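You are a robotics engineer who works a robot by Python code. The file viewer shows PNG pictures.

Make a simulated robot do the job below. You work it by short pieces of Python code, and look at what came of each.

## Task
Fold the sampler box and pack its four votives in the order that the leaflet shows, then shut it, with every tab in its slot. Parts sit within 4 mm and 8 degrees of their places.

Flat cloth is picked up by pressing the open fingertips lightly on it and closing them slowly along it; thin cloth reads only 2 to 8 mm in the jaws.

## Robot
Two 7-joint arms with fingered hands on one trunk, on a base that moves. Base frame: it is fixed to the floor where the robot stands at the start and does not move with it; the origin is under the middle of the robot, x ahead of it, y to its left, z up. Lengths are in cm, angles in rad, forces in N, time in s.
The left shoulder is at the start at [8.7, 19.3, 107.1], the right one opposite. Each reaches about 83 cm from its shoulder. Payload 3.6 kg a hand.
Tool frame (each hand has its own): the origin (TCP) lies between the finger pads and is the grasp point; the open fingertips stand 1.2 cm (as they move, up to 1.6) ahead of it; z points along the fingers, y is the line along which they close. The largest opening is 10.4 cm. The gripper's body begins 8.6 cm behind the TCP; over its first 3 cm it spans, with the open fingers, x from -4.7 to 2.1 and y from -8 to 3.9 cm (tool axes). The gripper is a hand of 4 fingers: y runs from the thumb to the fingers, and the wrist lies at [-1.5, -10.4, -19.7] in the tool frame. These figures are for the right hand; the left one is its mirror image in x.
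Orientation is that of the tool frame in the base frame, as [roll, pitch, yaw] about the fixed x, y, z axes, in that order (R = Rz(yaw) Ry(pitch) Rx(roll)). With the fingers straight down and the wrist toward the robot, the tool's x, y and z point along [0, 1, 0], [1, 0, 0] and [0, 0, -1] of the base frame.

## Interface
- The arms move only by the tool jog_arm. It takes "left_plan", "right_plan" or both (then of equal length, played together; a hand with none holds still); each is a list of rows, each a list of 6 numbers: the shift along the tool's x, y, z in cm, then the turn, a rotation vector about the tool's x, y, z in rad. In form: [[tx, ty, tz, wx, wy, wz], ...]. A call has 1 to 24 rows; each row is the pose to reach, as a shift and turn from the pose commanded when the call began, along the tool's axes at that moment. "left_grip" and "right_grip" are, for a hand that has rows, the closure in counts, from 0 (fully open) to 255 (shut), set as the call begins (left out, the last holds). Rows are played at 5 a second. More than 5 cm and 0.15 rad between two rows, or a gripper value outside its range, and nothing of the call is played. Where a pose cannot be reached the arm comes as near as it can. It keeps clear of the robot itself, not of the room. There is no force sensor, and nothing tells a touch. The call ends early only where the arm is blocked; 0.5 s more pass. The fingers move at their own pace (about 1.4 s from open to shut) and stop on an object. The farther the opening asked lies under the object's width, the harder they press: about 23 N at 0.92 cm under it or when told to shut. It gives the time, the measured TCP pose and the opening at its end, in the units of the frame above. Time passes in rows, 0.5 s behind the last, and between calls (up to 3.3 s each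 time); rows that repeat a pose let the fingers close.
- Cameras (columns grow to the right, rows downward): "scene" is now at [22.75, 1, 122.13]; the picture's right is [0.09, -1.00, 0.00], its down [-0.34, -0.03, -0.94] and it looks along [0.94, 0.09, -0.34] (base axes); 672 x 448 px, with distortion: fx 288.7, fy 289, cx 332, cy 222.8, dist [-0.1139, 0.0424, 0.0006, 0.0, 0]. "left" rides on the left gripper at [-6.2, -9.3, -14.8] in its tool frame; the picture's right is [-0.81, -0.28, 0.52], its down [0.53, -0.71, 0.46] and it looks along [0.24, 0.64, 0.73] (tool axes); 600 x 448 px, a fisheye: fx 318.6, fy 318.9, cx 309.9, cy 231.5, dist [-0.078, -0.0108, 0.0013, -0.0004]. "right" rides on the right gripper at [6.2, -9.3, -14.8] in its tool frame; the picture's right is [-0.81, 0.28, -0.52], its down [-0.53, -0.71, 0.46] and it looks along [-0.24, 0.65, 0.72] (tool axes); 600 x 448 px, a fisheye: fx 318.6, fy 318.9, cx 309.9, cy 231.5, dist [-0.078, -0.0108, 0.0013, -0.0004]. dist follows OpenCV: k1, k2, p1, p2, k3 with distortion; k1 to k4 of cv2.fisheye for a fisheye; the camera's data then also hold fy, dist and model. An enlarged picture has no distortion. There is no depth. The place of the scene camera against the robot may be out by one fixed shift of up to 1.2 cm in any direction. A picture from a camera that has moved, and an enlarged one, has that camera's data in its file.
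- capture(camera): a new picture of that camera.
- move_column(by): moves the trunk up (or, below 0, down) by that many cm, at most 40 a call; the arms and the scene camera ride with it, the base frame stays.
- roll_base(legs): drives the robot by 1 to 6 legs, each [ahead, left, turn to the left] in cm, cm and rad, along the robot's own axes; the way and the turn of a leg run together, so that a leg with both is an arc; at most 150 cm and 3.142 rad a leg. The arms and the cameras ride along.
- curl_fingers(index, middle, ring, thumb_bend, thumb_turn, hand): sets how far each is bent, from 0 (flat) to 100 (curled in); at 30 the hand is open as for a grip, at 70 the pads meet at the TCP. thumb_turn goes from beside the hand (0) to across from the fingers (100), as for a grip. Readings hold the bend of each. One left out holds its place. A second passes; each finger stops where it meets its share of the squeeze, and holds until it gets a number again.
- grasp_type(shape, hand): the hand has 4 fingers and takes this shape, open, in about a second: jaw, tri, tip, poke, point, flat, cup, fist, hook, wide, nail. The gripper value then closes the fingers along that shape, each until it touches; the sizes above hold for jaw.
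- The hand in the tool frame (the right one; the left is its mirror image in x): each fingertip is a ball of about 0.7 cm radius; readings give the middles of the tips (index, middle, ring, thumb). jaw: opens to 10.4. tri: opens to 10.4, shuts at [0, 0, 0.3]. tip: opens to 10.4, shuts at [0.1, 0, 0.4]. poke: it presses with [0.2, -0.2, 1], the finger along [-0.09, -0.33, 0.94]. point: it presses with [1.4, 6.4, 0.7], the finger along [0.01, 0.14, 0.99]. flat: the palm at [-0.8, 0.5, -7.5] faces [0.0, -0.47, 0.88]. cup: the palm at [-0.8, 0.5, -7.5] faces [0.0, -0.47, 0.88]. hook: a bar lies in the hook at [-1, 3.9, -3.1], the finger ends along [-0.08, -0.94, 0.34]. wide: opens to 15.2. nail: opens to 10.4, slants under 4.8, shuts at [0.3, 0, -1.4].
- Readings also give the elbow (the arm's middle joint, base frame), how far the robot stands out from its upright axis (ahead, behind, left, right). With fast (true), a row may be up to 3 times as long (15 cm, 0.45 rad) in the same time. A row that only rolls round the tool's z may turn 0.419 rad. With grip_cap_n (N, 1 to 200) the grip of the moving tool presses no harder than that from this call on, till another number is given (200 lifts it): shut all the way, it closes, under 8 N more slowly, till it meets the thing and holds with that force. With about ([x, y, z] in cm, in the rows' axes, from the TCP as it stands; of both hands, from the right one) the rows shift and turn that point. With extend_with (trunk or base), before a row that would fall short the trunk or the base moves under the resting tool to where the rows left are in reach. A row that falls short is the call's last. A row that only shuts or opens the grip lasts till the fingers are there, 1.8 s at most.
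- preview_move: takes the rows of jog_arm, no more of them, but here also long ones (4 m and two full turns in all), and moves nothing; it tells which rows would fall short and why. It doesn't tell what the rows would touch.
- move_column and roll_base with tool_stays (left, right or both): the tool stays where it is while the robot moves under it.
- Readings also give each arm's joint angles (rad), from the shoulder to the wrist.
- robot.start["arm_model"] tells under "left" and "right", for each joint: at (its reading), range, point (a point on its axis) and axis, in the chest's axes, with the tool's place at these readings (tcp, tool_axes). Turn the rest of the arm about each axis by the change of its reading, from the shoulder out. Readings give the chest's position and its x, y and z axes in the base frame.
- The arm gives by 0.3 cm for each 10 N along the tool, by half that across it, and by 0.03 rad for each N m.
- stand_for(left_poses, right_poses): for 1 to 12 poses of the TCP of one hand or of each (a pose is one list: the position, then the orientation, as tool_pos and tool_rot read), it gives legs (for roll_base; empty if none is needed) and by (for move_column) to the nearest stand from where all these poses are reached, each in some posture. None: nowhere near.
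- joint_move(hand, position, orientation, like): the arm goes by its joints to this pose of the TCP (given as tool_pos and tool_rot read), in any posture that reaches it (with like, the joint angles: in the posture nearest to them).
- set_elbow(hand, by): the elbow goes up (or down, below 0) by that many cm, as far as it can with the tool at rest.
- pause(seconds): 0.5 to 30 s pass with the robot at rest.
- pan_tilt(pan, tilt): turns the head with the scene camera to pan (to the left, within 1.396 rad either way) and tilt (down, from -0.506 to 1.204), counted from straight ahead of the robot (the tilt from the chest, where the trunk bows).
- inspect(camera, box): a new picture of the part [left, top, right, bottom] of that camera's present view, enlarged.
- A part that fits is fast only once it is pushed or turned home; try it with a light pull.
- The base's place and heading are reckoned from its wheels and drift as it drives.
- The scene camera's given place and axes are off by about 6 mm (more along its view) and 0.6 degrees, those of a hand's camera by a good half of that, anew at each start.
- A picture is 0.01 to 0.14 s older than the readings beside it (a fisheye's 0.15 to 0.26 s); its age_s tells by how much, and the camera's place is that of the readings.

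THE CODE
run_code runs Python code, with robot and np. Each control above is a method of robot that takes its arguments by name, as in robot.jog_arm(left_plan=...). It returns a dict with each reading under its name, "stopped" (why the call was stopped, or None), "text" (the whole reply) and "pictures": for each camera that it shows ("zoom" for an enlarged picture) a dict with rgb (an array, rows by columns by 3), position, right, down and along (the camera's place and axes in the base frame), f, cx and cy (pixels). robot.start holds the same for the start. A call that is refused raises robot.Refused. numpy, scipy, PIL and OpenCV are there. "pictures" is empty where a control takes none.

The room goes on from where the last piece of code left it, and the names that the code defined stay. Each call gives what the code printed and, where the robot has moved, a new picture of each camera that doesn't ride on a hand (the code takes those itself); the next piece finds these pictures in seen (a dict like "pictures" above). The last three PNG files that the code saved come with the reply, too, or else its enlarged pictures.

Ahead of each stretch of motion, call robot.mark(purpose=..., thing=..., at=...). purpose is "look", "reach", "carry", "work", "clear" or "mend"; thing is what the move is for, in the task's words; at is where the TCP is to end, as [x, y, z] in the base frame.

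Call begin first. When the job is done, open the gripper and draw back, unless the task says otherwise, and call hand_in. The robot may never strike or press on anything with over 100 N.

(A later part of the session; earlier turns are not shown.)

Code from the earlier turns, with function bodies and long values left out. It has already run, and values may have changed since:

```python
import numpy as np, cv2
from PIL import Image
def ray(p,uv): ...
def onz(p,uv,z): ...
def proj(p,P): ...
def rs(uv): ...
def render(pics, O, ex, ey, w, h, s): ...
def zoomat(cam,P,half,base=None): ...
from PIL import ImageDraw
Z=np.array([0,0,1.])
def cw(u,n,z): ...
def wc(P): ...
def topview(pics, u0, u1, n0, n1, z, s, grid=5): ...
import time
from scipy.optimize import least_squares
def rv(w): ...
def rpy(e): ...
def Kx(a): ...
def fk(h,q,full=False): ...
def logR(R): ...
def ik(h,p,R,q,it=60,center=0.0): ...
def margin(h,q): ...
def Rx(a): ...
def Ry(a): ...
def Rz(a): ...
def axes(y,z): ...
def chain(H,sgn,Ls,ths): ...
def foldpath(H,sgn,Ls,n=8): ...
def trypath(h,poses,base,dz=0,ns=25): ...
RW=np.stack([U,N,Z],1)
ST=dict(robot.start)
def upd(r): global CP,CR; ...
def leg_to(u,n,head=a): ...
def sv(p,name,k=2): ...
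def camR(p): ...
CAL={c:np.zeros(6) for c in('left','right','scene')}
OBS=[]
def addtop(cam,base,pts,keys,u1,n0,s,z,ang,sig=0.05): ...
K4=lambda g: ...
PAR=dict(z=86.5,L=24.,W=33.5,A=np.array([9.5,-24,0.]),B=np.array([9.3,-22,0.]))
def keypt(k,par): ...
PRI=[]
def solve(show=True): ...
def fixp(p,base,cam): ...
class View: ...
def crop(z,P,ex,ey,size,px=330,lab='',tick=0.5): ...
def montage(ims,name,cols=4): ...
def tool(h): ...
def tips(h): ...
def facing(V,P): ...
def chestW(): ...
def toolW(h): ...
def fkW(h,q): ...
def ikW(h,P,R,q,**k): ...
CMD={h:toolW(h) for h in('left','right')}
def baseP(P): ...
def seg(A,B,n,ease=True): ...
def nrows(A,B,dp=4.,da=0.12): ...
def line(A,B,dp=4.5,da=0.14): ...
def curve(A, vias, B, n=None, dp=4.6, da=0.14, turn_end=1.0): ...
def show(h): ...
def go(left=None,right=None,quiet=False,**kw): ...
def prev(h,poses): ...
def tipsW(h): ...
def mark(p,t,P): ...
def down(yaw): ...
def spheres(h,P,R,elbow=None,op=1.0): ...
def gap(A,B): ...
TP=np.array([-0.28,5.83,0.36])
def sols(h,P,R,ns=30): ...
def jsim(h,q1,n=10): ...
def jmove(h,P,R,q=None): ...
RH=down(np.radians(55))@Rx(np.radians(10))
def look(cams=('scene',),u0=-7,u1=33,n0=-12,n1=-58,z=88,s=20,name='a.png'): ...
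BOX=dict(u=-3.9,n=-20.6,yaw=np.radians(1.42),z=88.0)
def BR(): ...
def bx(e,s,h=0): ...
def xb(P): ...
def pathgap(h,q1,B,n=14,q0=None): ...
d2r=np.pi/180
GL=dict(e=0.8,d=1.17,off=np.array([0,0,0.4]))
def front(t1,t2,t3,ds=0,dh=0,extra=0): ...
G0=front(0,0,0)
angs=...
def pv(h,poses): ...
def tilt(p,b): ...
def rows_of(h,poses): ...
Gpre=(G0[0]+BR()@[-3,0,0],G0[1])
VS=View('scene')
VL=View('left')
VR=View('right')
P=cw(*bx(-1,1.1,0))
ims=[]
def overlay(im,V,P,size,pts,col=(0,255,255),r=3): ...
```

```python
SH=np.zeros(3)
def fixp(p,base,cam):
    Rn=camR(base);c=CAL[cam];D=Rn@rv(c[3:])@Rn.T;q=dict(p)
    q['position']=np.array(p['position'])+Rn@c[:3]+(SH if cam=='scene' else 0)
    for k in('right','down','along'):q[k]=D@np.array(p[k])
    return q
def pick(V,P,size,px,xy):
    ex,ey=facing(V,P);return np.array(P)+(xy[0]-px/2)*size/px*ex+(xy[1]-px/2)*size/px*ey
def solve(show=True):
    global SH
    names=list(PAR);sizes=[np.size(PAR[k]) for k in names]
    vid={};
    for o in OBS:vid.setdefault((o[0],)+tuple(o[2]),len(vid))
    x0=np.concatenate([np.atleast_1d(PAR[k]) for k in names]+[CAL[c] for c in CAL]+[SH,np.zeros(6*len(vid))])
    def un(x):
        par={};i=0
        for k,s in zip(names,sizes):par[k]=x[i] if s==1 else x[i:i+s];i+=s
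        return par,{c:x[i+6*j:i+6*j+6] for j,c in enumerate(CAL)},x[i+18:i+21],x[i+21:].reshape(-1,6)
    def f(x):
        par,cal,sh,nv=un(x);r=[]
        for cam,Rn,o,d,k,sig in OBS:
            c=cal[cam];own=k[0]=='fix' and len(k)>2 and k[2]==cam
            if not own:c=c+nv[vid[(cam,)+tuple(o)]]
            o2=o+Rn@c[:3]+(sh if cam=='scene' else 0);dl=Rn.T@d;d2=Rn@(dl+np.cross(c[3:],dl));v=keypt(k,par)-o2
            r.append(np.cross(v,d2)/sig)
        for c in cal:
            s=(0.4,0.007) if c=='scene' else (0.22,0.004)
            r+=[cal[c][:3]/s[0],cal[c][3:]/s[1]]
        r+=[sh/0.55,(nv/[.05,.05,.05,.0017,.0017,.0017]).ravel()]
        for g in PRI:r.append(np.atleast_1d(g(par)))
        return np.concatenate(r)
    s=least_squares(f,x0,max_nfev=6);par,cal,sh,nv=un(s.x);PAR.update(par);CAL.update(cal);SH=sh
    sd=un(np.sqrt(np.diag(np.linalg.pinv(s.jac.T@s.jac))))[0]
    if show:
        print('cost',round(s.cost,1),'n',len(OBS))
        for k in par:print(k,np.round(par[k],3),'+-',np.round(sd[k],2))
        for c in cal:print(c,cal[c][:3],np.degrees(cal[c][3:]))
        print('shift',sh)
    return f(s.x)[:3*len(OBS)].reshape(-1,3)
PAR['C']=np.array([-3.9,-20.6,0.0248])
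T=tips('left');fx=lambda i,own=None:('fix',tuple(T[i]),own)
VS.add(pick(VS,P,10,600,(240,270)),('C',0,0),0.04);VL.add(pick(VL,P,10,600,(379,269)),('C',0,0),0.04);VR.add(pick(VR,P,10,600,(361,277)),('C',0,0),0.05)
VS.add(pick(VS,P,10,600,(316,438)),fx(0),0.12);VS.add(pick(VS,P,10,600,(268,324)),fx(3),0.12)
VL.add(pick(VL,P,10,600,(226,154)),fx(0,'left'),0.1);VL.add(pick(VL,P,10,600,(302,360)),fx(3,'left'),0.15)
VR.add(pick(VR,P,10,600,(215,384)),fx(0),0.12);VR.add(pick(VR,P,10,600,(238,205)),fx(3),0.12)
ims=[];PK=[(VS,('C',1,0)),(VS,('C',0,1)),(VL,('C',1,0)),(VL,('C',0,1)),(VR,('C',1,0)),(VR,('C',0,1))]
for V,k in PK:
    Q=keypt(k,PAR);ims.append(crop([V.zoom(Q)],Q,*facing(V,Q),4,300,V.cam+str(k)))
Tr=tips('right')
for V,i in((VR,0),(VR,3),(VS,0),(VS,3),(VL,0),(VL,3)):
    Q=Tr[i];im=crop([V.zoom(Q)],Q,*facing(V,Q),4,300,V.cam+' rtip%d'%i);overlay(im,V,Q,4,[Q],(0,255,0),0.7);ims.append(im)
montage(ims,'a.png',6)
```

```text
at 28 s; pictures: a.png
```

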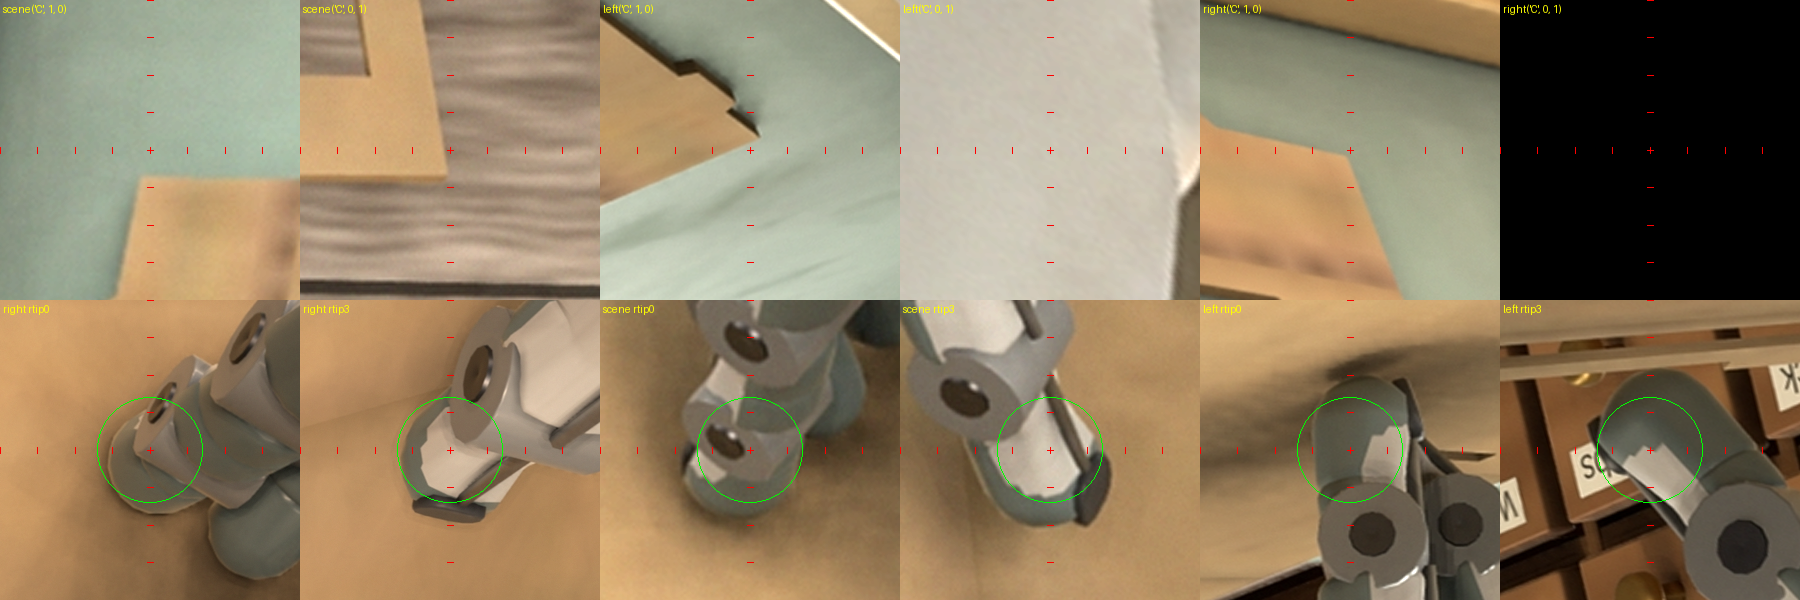

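```python
for (V,k),xy in zip(PK,[(141,177),(146,176),(160,138),None,(149,157),None]):
    if xy:V.add(pick(V,keypt(k,PAR),4,300,xy),k,0.05)
for V,i,xy,own in((VR,0,(158,164),'right'),(VR,3,(152,157),'right'),(VS,0,(138,168),None),(VS,3,(150,172),None),(VL,0,(165,125),None),(VL,3,(160,120),None)):
    V.add(pick(V,Tr[i],4,300,xy),('fix',tuple(Tr[i]),own),0.15)
t0=time.time();res=solve();print(time.time()-t0);print(np.linalg.norm(res,axis=1))
```

```text
cost 17.9 n 47
z 88.121 +- 0.07
L 23.048 +- 0.06
W 32.25 +- 0.07
A [  8.43 -22.85   0.  ] +- [0.14 0.13 0.  ]
B [  8.45 -22.73   0.  ] +- [0.08 0.06 0.  ]
C [ -4.15 -20.6    0.03] +- [0.06 0.05 0.  ]
left [ 0.04  0.05 -0.43] [ 0.01 -0.01 -0.29]
right [-0.04 -0.31  0.09] [-0.09 -0.3  -0.18]
scene [ 0.24 -0.03 -0.11] [-0.2   0.07  0.36]
shift [ 0.43 -0.29 -0.2 ]
3.8075335025787354
[0.33 0.91 0.9  0.43 0.3  0.09 0.3  0.12 0.7  0.65 1.14 0.48 0.69 0.71 1.23 0.27 0.59 0.19 0.44 0.08 0.19 0.3  0.08 0.24 0.4  0.23 0.66 0.02 0.19 0.65 0.18
 0.57 0.69 0.67 1.09 1.01 0.54 0.25 0.17 0.58 0.62 0.38 0.75 0.79 0.65 0.85 0.89]
at 28 s; pictures: none, as the robot has not moved
```

```python
BOX.update(u=PAR['C'][0],n=PAR['C'][1],yaw=PAR['C'][2],z=PAR['z']);print(BOX)
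GL['off']=np.array([0,-0.04,0.45])
G0=front(0,0,0)
go(left=seg(CMD['left'],G0,3))
go(left=[G0],left_grip=255);print(ST['left_fingertips'],ST['left_bend'],xb(tipsW('left')))
def views(P,size=10,cams=('scene','left','right'),pts=(),name='b.png',px=600):
    P=cw(*P);ims=[];Vs=[]
    for c in cams:
        V=View(c);Vs.append(V);dist=np.linalg.norm(P-V.p['position']);half=max(45 if c!='scene' else 56,size/2/dist*V.raw['f']*(1.55 if c=='scene' else 1.15))
        im=crop([V.zoom(P,min(half,200))],P,*facing(V,P),size,px,c,tick=1);overlay(im,V,P,size,[cw(*p) for p in pts]);ims.append(im)
    montage(ims,name,len(ims));return Vs
Vs=views(bx(0,1.1),pts=[bx(0,0),bx(0,2.25),bx(1.05,4.83)])
```

```text
{'u': np.float64(-4.148344491900164), 'n': np.float64(-20.596630334872117), 'yaw': np.float64(0.024668772863743513), 'z': np.float64(88.12062003530353)}
["left joints allow a turn about the tool's z of: [5.061, -2.618]"]
left tcp [ -3.69 -21.68  87.89] off [ 0.08 -0.01 -0.12] rot off deg [-0.06  0.13 -0.4 ] open 2.75 q [ 0.12  0.57 -0.84  2.14  2.57  1.14  1.16]
["left joints allow a turn about the tool's z of: [5.061, -2.618]"]
left tcp [ -3.64 -21.67  87.93] off [ 0.13 -0.   -0.08] rot off deg [-0.    0.01 -0.11] open 0.05 q [ 0.13  0.57 -0.84  2.14  2.58  1.14  1.16]
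[[-0.21, 0.4, 0.31], [0.85, -0.24, -5.12], [2.47, -0.7, -5.96], [0.04, -0.74, 0.16]] [71.0, 95.0, 98.0, 70.0, 100.0] [[ 0.79  0.88 -0.59]
 [-4.64  1.93  0.05]
 [-5.49  3.55  0.51]
 [ 0.64  1.13  0.55]]
at 32 s; pictures: scene, b.png
```

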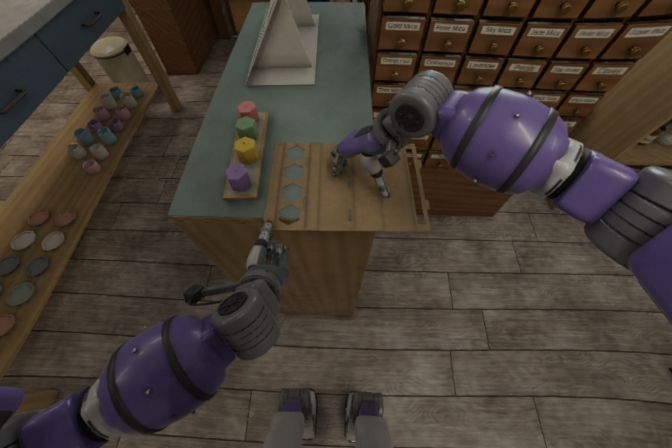

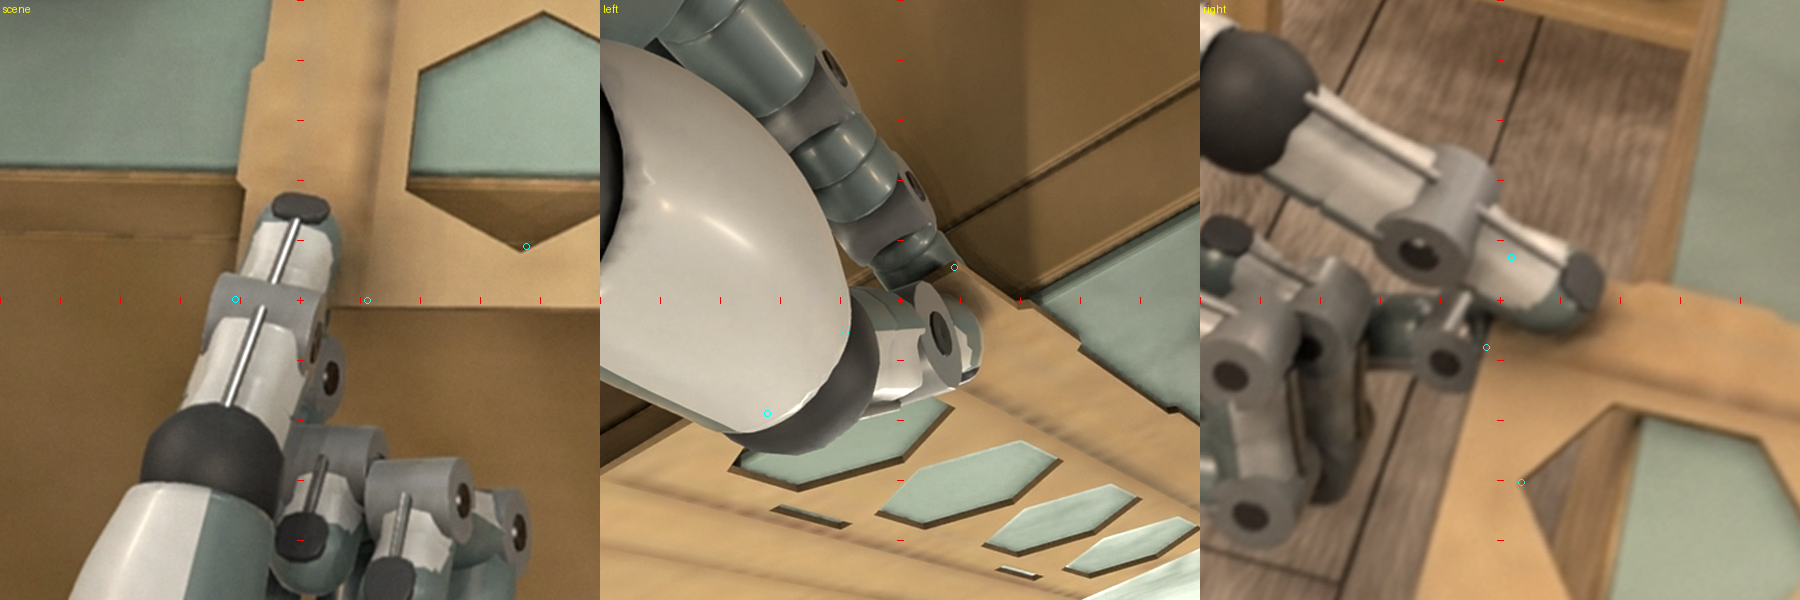

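```python
def fpath(fn,A,B,dp=1.6,da=0.125,**k):
    A=np.array(A,float);B=np.array(B,float)
    for n in range(1,60):
        ps=[fn(*(A+(B-A)*t)) for t in np.arange(n+1)/n]
        if all(np.linalg.norm(p[0]-q[0])<dp and np.linalg.norm(logR(p[1].T@q[1]))<da for p,q in zip(ps,ps[1:])):return ps[1:]
def fchain(t1,t2,t3,e=0):
    s,h,c=10.68,-0.075,0;out=[bx(e,17.53,h),bx(e,s,h)]
    for L,t in zip((2.40,6.03,2.25),(t1,t2,t3)):
        c+=t*d2r;s-=L*np.cos(c);h+=L*np.sin(c);out.append(bx(e,s,h))
    return out
mark('work','fold up the front wall of the sampler box',front(90,10,10)[0])
go(left=fpath(front,(0,0,0),(38,6,6)));print(ST['left_fingertips']);show('right')
Vs=views(bx(0,7,3),size=18,pts=fchain(38,6,6))
```

```text
["left joints allow a turn about the tool's z of: [4.014, -3.491]"]
left tcp [ -3.77 -24.25  94.45] off [-0.06  0.01 -0.13] rot off deg [-0.21  0.22 -0.18] open 0.02 q [ 0.3   0.32 -1.06  2.04  2.13  1.74  0.45]
[[-0.21, 0.4, 0.31], [0.97, -0.26, -5.83], [2.53, -0.49, -6.53], [0.04, -0.74, 0.16]]
right tcp [  6.37 -39.07  90.47] off [0.05 0.12 0.41] rot off deg [ 0.8  -0.56  0.13] open 10.37 q [ 1.25  0.55 -1.25  1.6   1.07 -1.09  0.  ]
at 34 s; pictures: scene, b.png
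```

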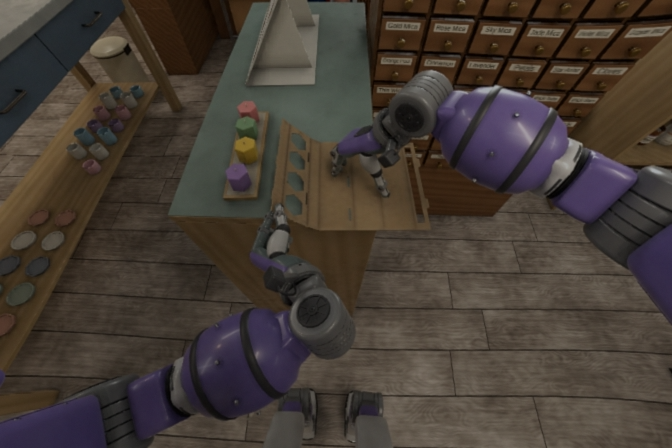

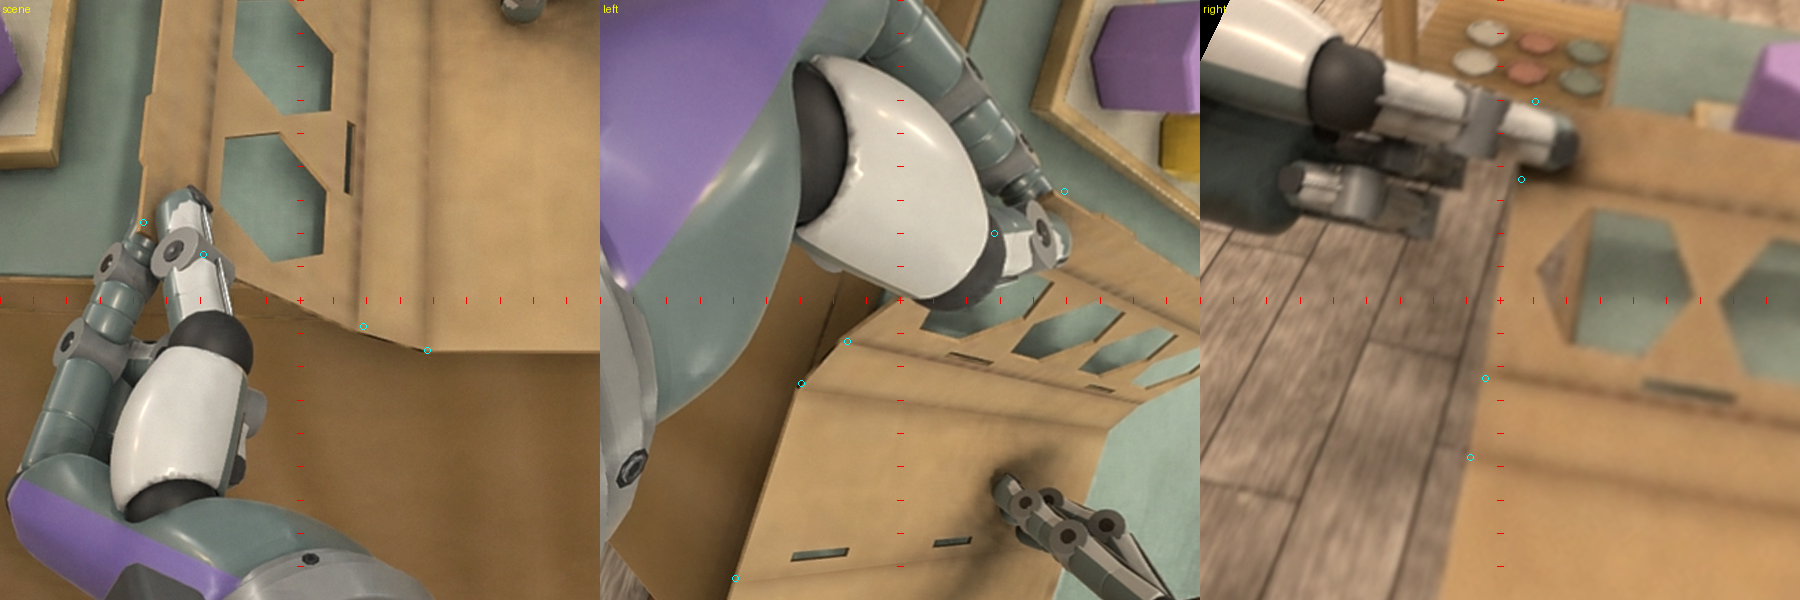

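```python
def profile(V,e,s0,s1,h0,h1,k,chain=None):
    for s in np.linspace(s0+2,s1-2,3):
        for h in np.linspace(h0+2,h1-2,2):
            Q=cw(*bx(e,s,h));uv=proj(V.p,Q)[0]
            if 0<uv[0]<V.raw['rgb'].shape[1] and 0<uv[1]<448 and (Q-V.p['position'])@V.p['along']>0:
                V.zoom(Q,min(150,max(56 if V.cam=='scene' else 45,5/np.linalg.norm(Q-V.p['position'])*V.raw['f'])))
    ex=-RW@BR()@[0,1,0]
    arr=render(V.all() or [V.p],cw(*bx(e,s0,h1)),ex,-Z,s1-s0,h1-h0,k).astype(float)
    im=Image.fromarray(np.clip(arr*min(2.2,215/max(1,np.percentile(arr,99))),0,255).astype(np.uint8));d=ImageDraw.Draw(im)
    for s in range(int(np.ceil(s0)),int(s1)+1):
        d.text(((s-s0)*k-4,0),str(s),fill=(255,255,0))
        for h in range(int(np.ceil(h0)),int(h1)+1):
            x,y=(s-s0)*k,(h1-h)*k;d.line([(x-2,y),(x+2,y)],fill=(255,0,0));d.line([(x,y-2),(x,y+2)],fill=(255,0,0))
    for h in range(int(np.ceil(h0)),int(h1)+1):d.text((0,(h1-h)*k-5),str(h),fill=(255,255,0))
    if chain is not None:
        for p in xb(np.array(chain)):
            x,y=(p[1]-s0)*k,(h1-p[2])*k;d.ellipse([x-4,y-4,x+4,y+4],outline=(0,255,255))
    d.text((20,14),V.cam+' e=%g'%e,fill=(255,255,255));return im
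ch=fchain(38,6,6)
montage([profile(Vs[0],0,1,20,-2,9,45,ch),profile(Vs[1],0,1,20,-2,9,45,ch),profile(Vs[0],23.05,1,20,-2,9,45,ch),profile(Vs[1],23.05,1,20,-2,9,45,ch)],'a.png',2)
```

```text
at 34 s; pictures: a.png
```

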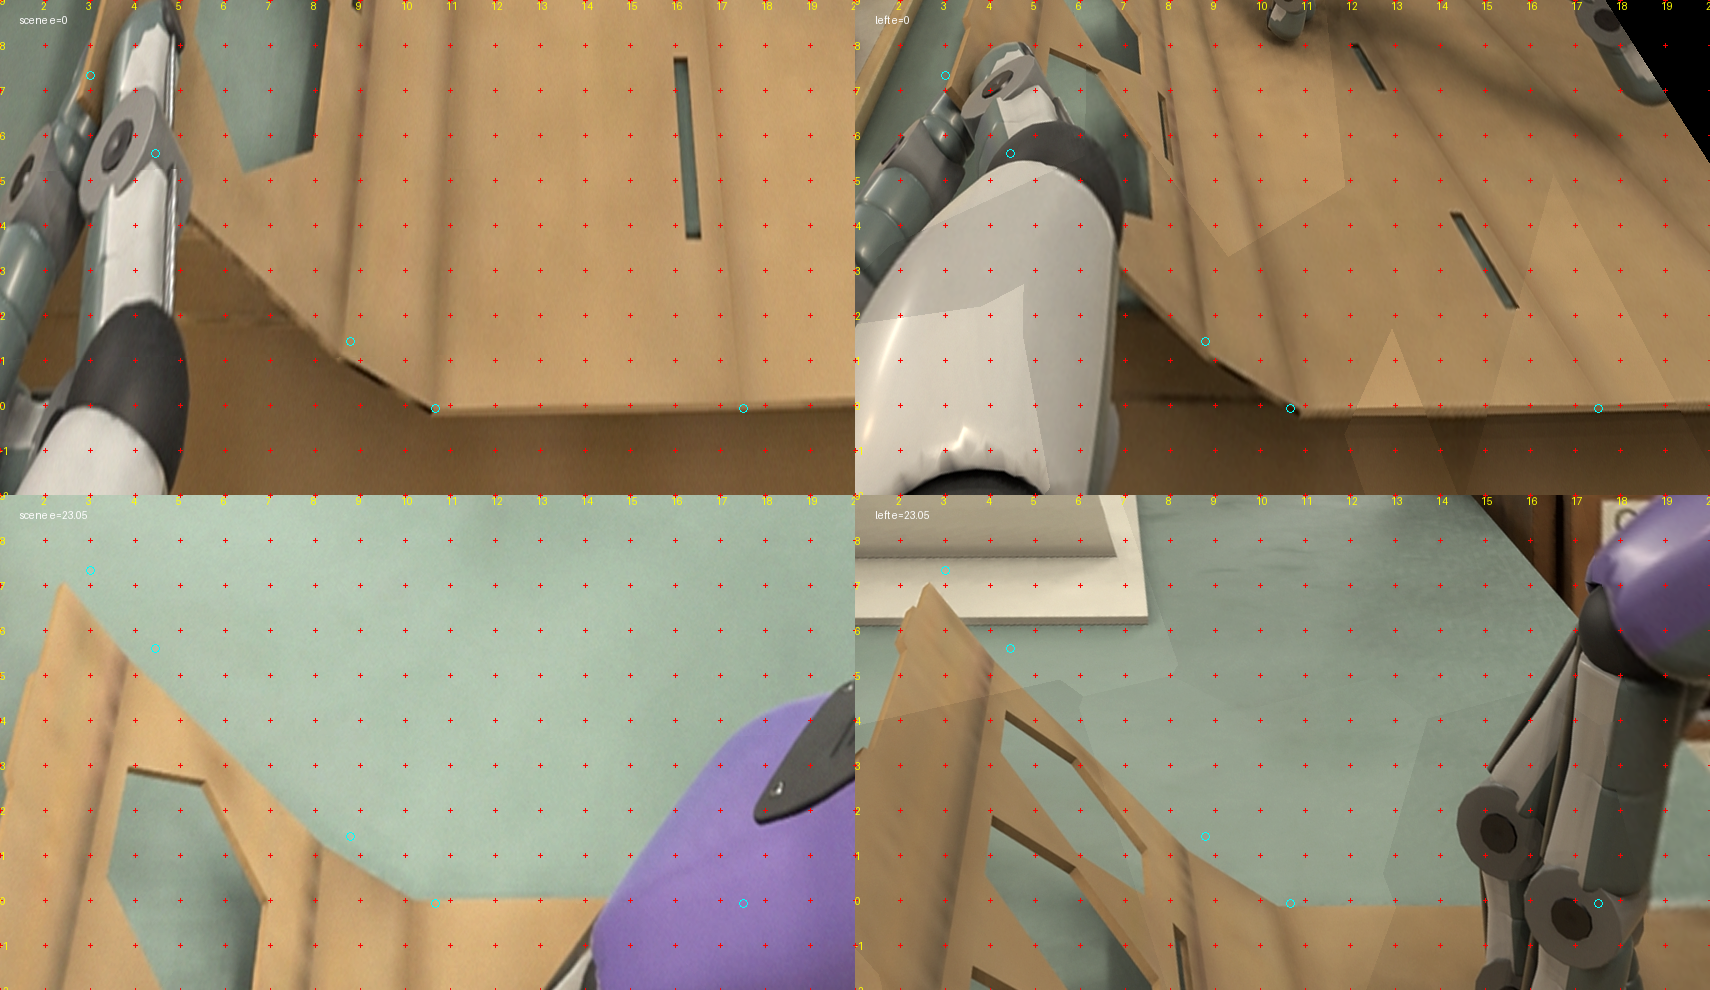

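```python
def rebox(dyaw=0,ds=0,de=0,about=(0,10.68)):
    P=bx(about[0]+de,about[1]+ds);BOX['yaw']+=dyaw*d2r;Q=bx(*about);BOX['u']+=P[0]-Q[0];BOX['n']+=P[1]-Q[1]
rebox(1.1,0.03,-0.05)
go(left=fpath(front,(38,6,6),(93,8,8)));print(ST['left_fingertips']);show('right')
def prof4(ch,s0=6,s1=22,h0=-1.5,h1=12,k=45,cams=('scene','left'),name='a.png'):
    Vs=[View(c) for c in cams]
    montage([profile(V,e,s0,s1,h0,h1,k,ch) for e in(0,23.05) for V in Vs],name,len(cams));return Vs
Vs=prof4(fchain(93,8,8))
```

```text
["left joints allow a turn about the tool's z of: [2.793, 0.0]"]
left tcp [ -3.51 -32.83  97.58] off [0.   0.08 0.1 ] rot off deg [-0.11  0.13  0.14] open 0.02 q [ 0.34  0.02 -1.14  1.52  1.46  1.81 -0.28]
[[-0.21, 0.4, 0.31], [0.97, -0.26, -5.83], [2.53, -0.49, -6.53], [0.04, -0.74, 0.16]]
right tcp [  6.38 -38.99  90.35] off [0.07 0.2  0.29] rot off deg [ 0.5  -0.49  0.13] open 10.33 q [ 1.25  0.55 -1.25  1.6   1.07 -1.09  0.  ]
at 36 s; pictures: scene, a.png
```

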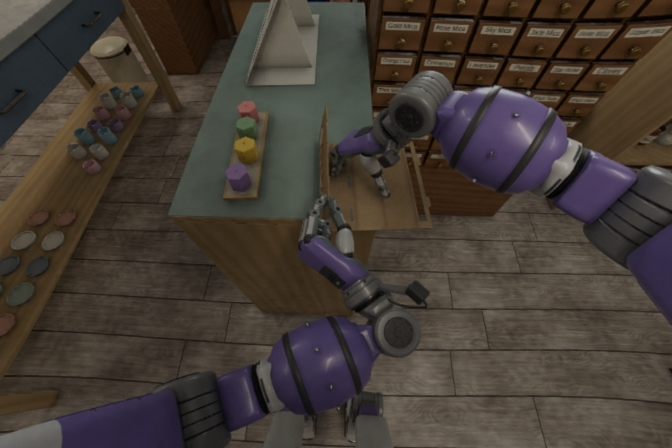

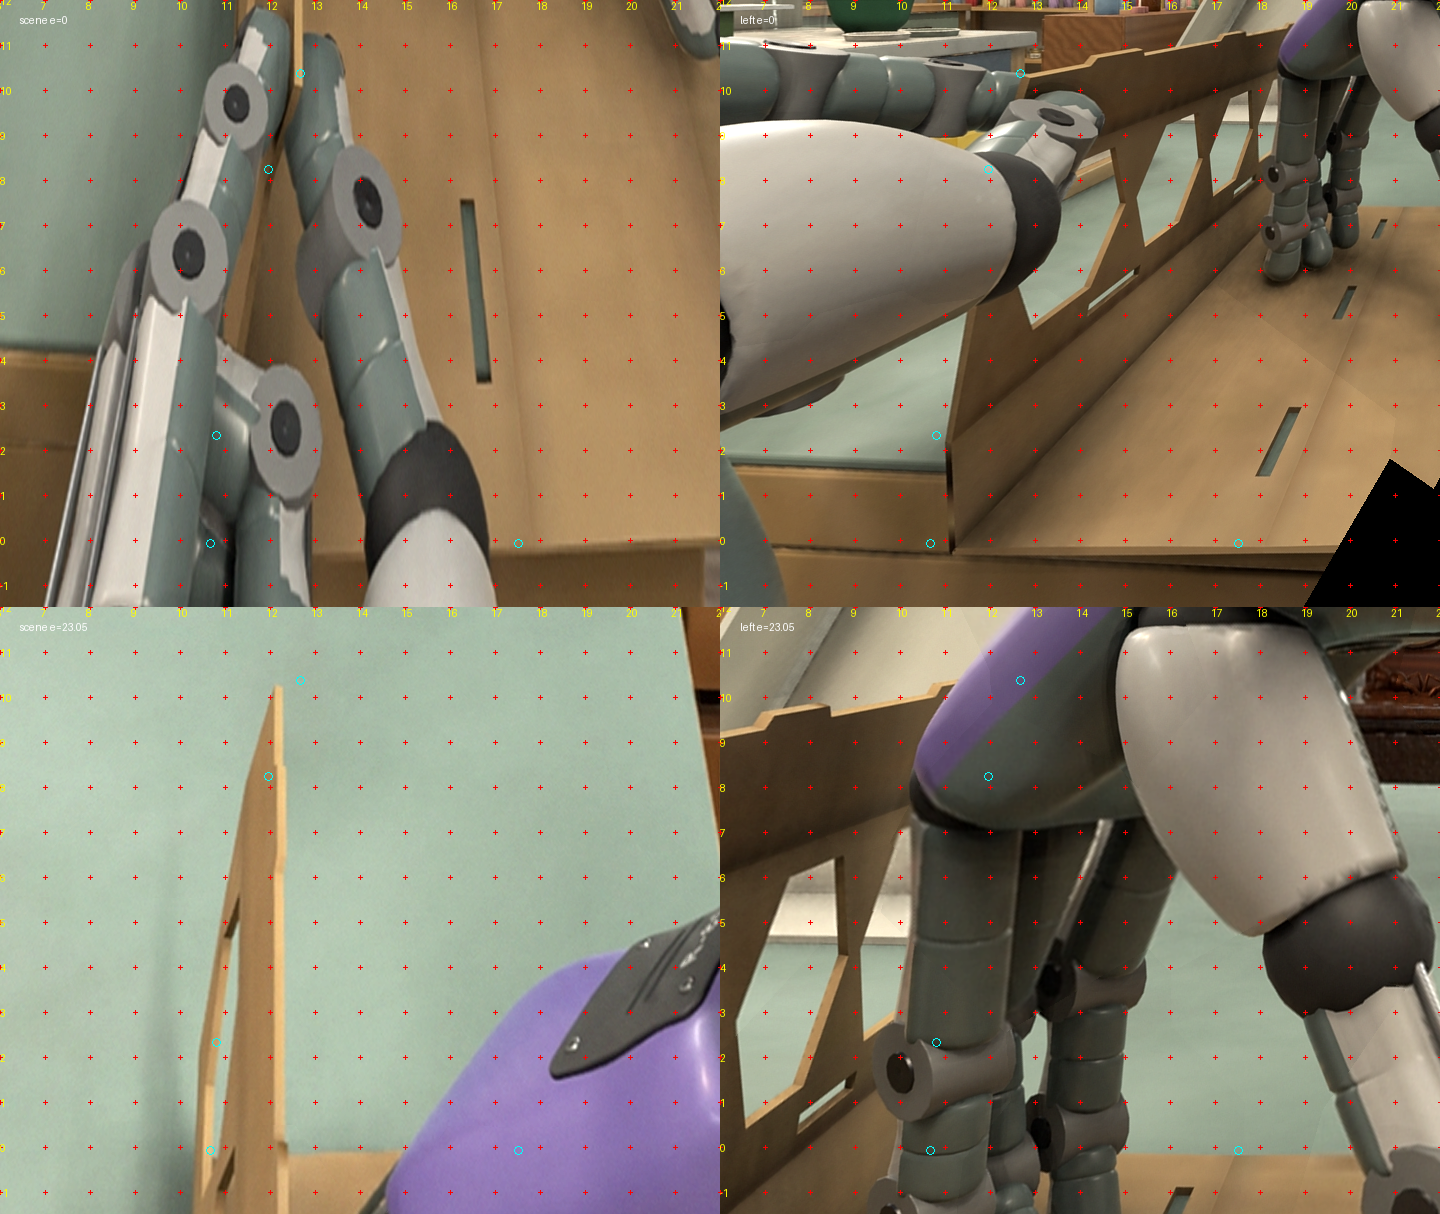

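```python
rebox(1.12,0.3,-0.15);print(BOX, xb(tipsW('right')))
tp=CMD['right'][0]+RH@TP
tgt=bx(9.8,19.9);tgt[2]=tp[2]-0.03
PH2=tgt-RH@TP;print(PH2,CMD['right'][0])
A=CMD['right'];mark('work','hold down the sampler box behind its slots',PH2)
path=curve(A,[A[0]+[0,0,2.2],PH2+[0,0,2.2]],(PH2,RH),n=8)
go(right=path);print(xb(tipsW('right')),ST['right_bend']);show('left')
Vs=prof4(fchain(93,8,8))
```

```text
{'u': np.float64(-4.747672447066399), 'n': np.float64(-20.95236189857923), 'yaw': np.float64(0.06341508225801763), 'z': np.float64(88.12062003530353)} [[13.04 13.91  1.03]
 [14.41 14.87  0.79]
 [15.8  15.93  1.22]
 [ 6.28 23.41  3.05]]
[  2.81 -44.68  90.03] [  6.31 -39.19  90.06]
["right joints allow a turn about the tool's z of: [1.571, -2.793]"]
right tcp [  2.84 -44.62  90.34] off [0.03 0.06 0.31] rot off deg [ 0.45 -0.45 -0.16] open 10.4 q [ 1.18  0.75 -1.22  1.79  1.09 -1.07 -0.01]
[[ 9.18 19.32  1.02]
 [10.62 20.22  0.85]
 [11.93 21.35  1.2 ]
 [ 2.37 28.78  3.04]] [30.0, 30.0, 30.0, 30.0, 97.0]
left tcp [ -3.53 -32.79  97.62] off [-0.02  0.12  0.14] rot off deg [-0.28  0.16  0.15] open 0.02 q [ 0.34  0.02 -1.14  1.53  1.46  1.81 -0.28]
at 38 s; pictures: scene, a.png
```

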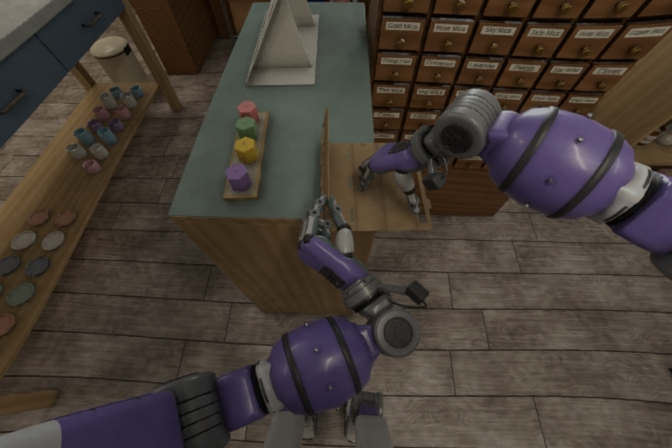

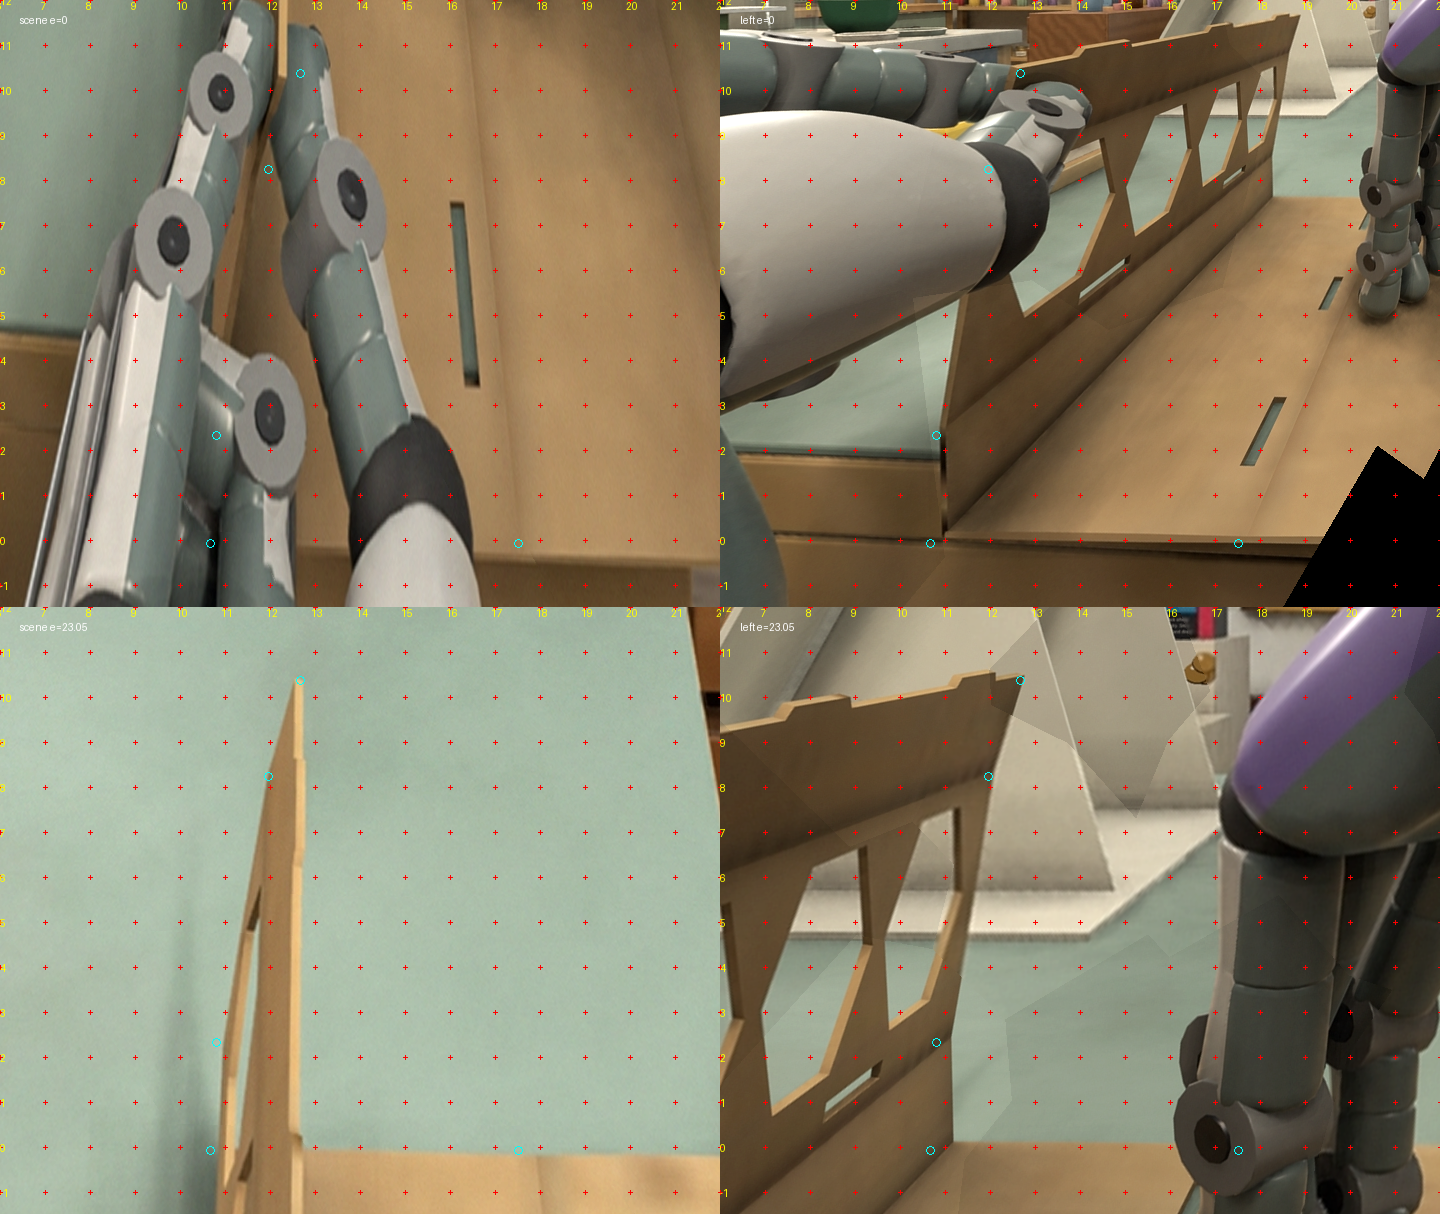

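```python
rebox(-0.85,0.08,-0.1);GL['off']=np.array([0,-0.14,0.45]);GL['e']=xb(toolW('left')[0]+toolW('left')[1]@GL['off'])[0];print(GL)
def spath(fn,keys,dp=1.6,da=0.125):
    from scipy.interpolate import PchipInterpolator
    K=np.array(keys,float);t=np.r_[0,np.cumsum(np.abs(np.diff(K[:,:3],axis=0)).sum(1))];t/=t[-1];f=PchipInterpolator(t,K)
    for n in range(1,80):
        ps=[fn(*f(x)) for x in np.arange(n+1)/n]
        if all(np.linalg.norm(p[0]-q[0])<dp and np.linalg.norm(logR(p[1].T@q[1]))<da for p,q in zip(ps,ps[1:])):return ps[1:]
path=spath(front,[(93,8,8),(91,22,45),(90,44,76),(90,70,90)]);print(len(path),pv('left',path))
B=spheres('right',*toolW('right'));print(min(gap(spheres('left',*p,None,0),B) for p in path))
mark('work','fold the deck of the sampler box over and its tabs into the slots',front(90,90,90)[0])
go(left=path);print(ST['left_fingertips']);show('right')
Vs=prof4(fchain(90,70,90),h1=8,cams=('scene','left','right'),k=38)
```

```text
{'e': np.float64(1.0328301414782355), 'd': 1.17, 'off': array([ 0.  , -0.14,  0.45])}
21 every row is in reach
(np.float64(3.9), 8, 13)
["left joints allow a turn about the tool's z of: [0.349, -1.745]"]
left tcp [ -3.29 -37.76  91.53] off [-0.01  0.1   0.07] rot off deg [ 0.02 -0.01 -0.3 ] open 0.06 q [ 0.42  0.49 -1.28  1.73  1.28  0.81 -2.25]
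[[-0.15, 0.5, 0.35], [0.87, -0.21, -5.89], [2.51, -0.44, -6.54], [-0.24, -0.6, 0.16]]
right tcp [  2.79 -44.57  90.33] off [-0.01  0.12  0.3 ] rot off deg [ 0.56 -0.39  0.13] open 10.37 q [ 1.18  0.75 -1.22  1.79  1.09 -1.07 -0.01]
at 43 s; pictures: scene, a.png
```

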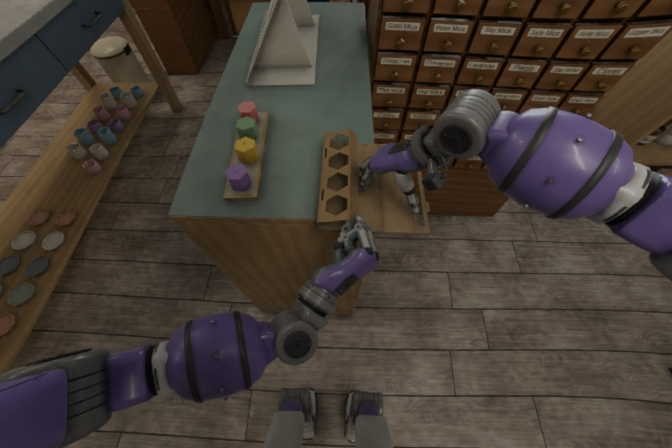

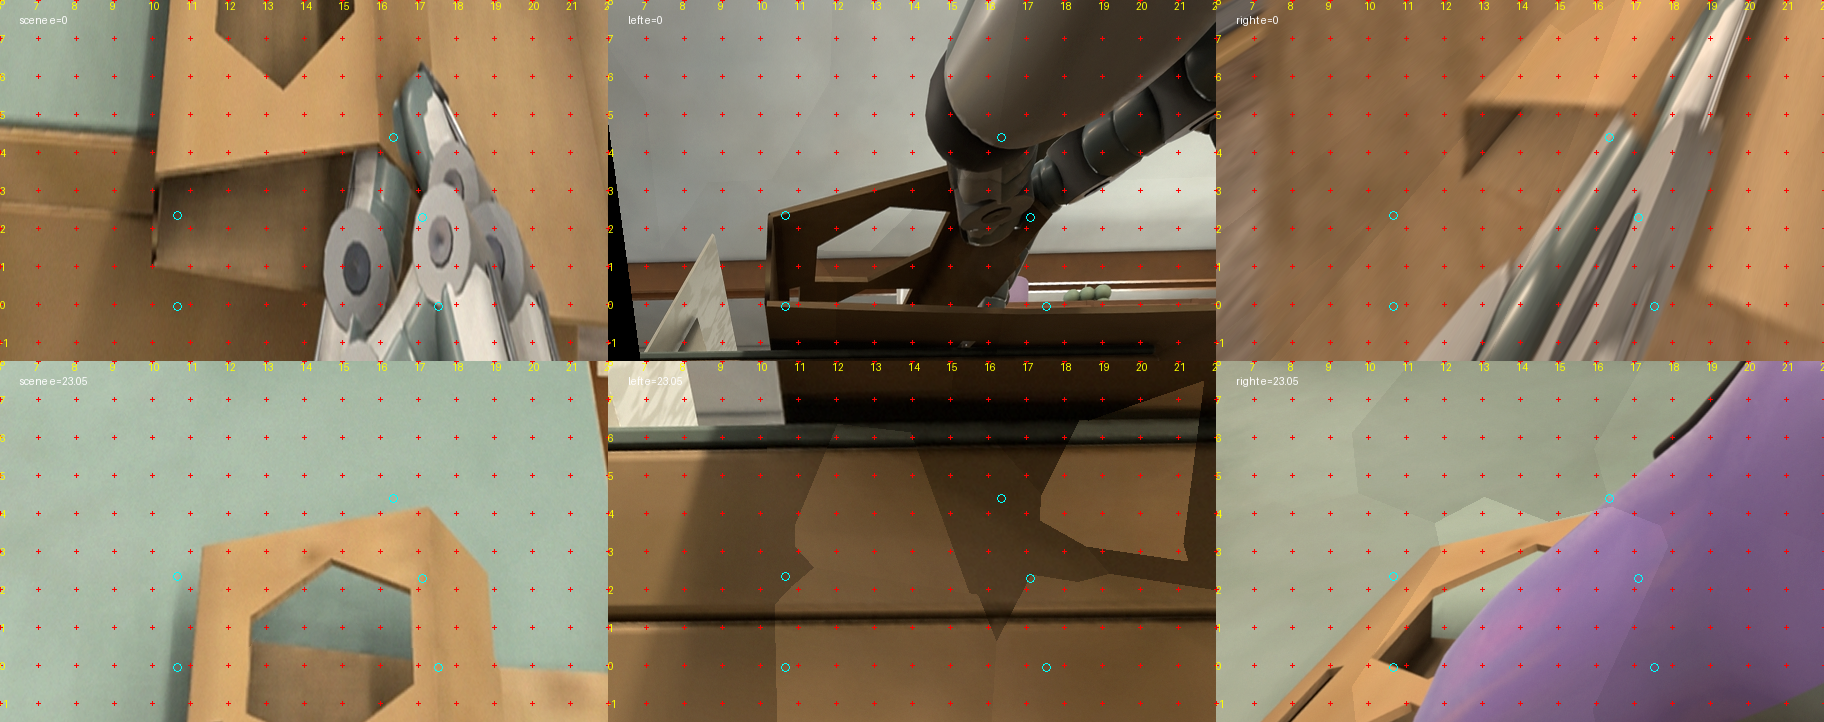

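```python
rebox(-3.2,-0.55,0.45)
print(xb(tipsW('left')),xb(tipsW('right')),xb(wc(Vs[1].p['position'])))
Vs=views(bx(0.5,16.5,2.8),size=7,name='b.png')
montage([profile(V,e,9,21,-1.5,6,60,fchain(91,76,60)) for e in(0,) for V in Vs[:2]]+[profile(V,23.05,9,21,-1.5,6,60,fchain(91,76,60)) for V in (Vs[0],Vs[2])],'a.png',2)
```

```text
[[ 0.88 17.82  3.44]
 [-5.41 17.12  4.15]
 [-6.1  16.38  5.62]
 [ 0.64 16.82  2.98]] [[ 9.37 19.07  1.02]
 [10.8  20.01  0.85]
 [12.26 20.89  1.2 ]
 [ 3.3  29.02  3.03]] [-14.96  11.42  -5.98]
at 43 s; pictures: b.png, a.png
```

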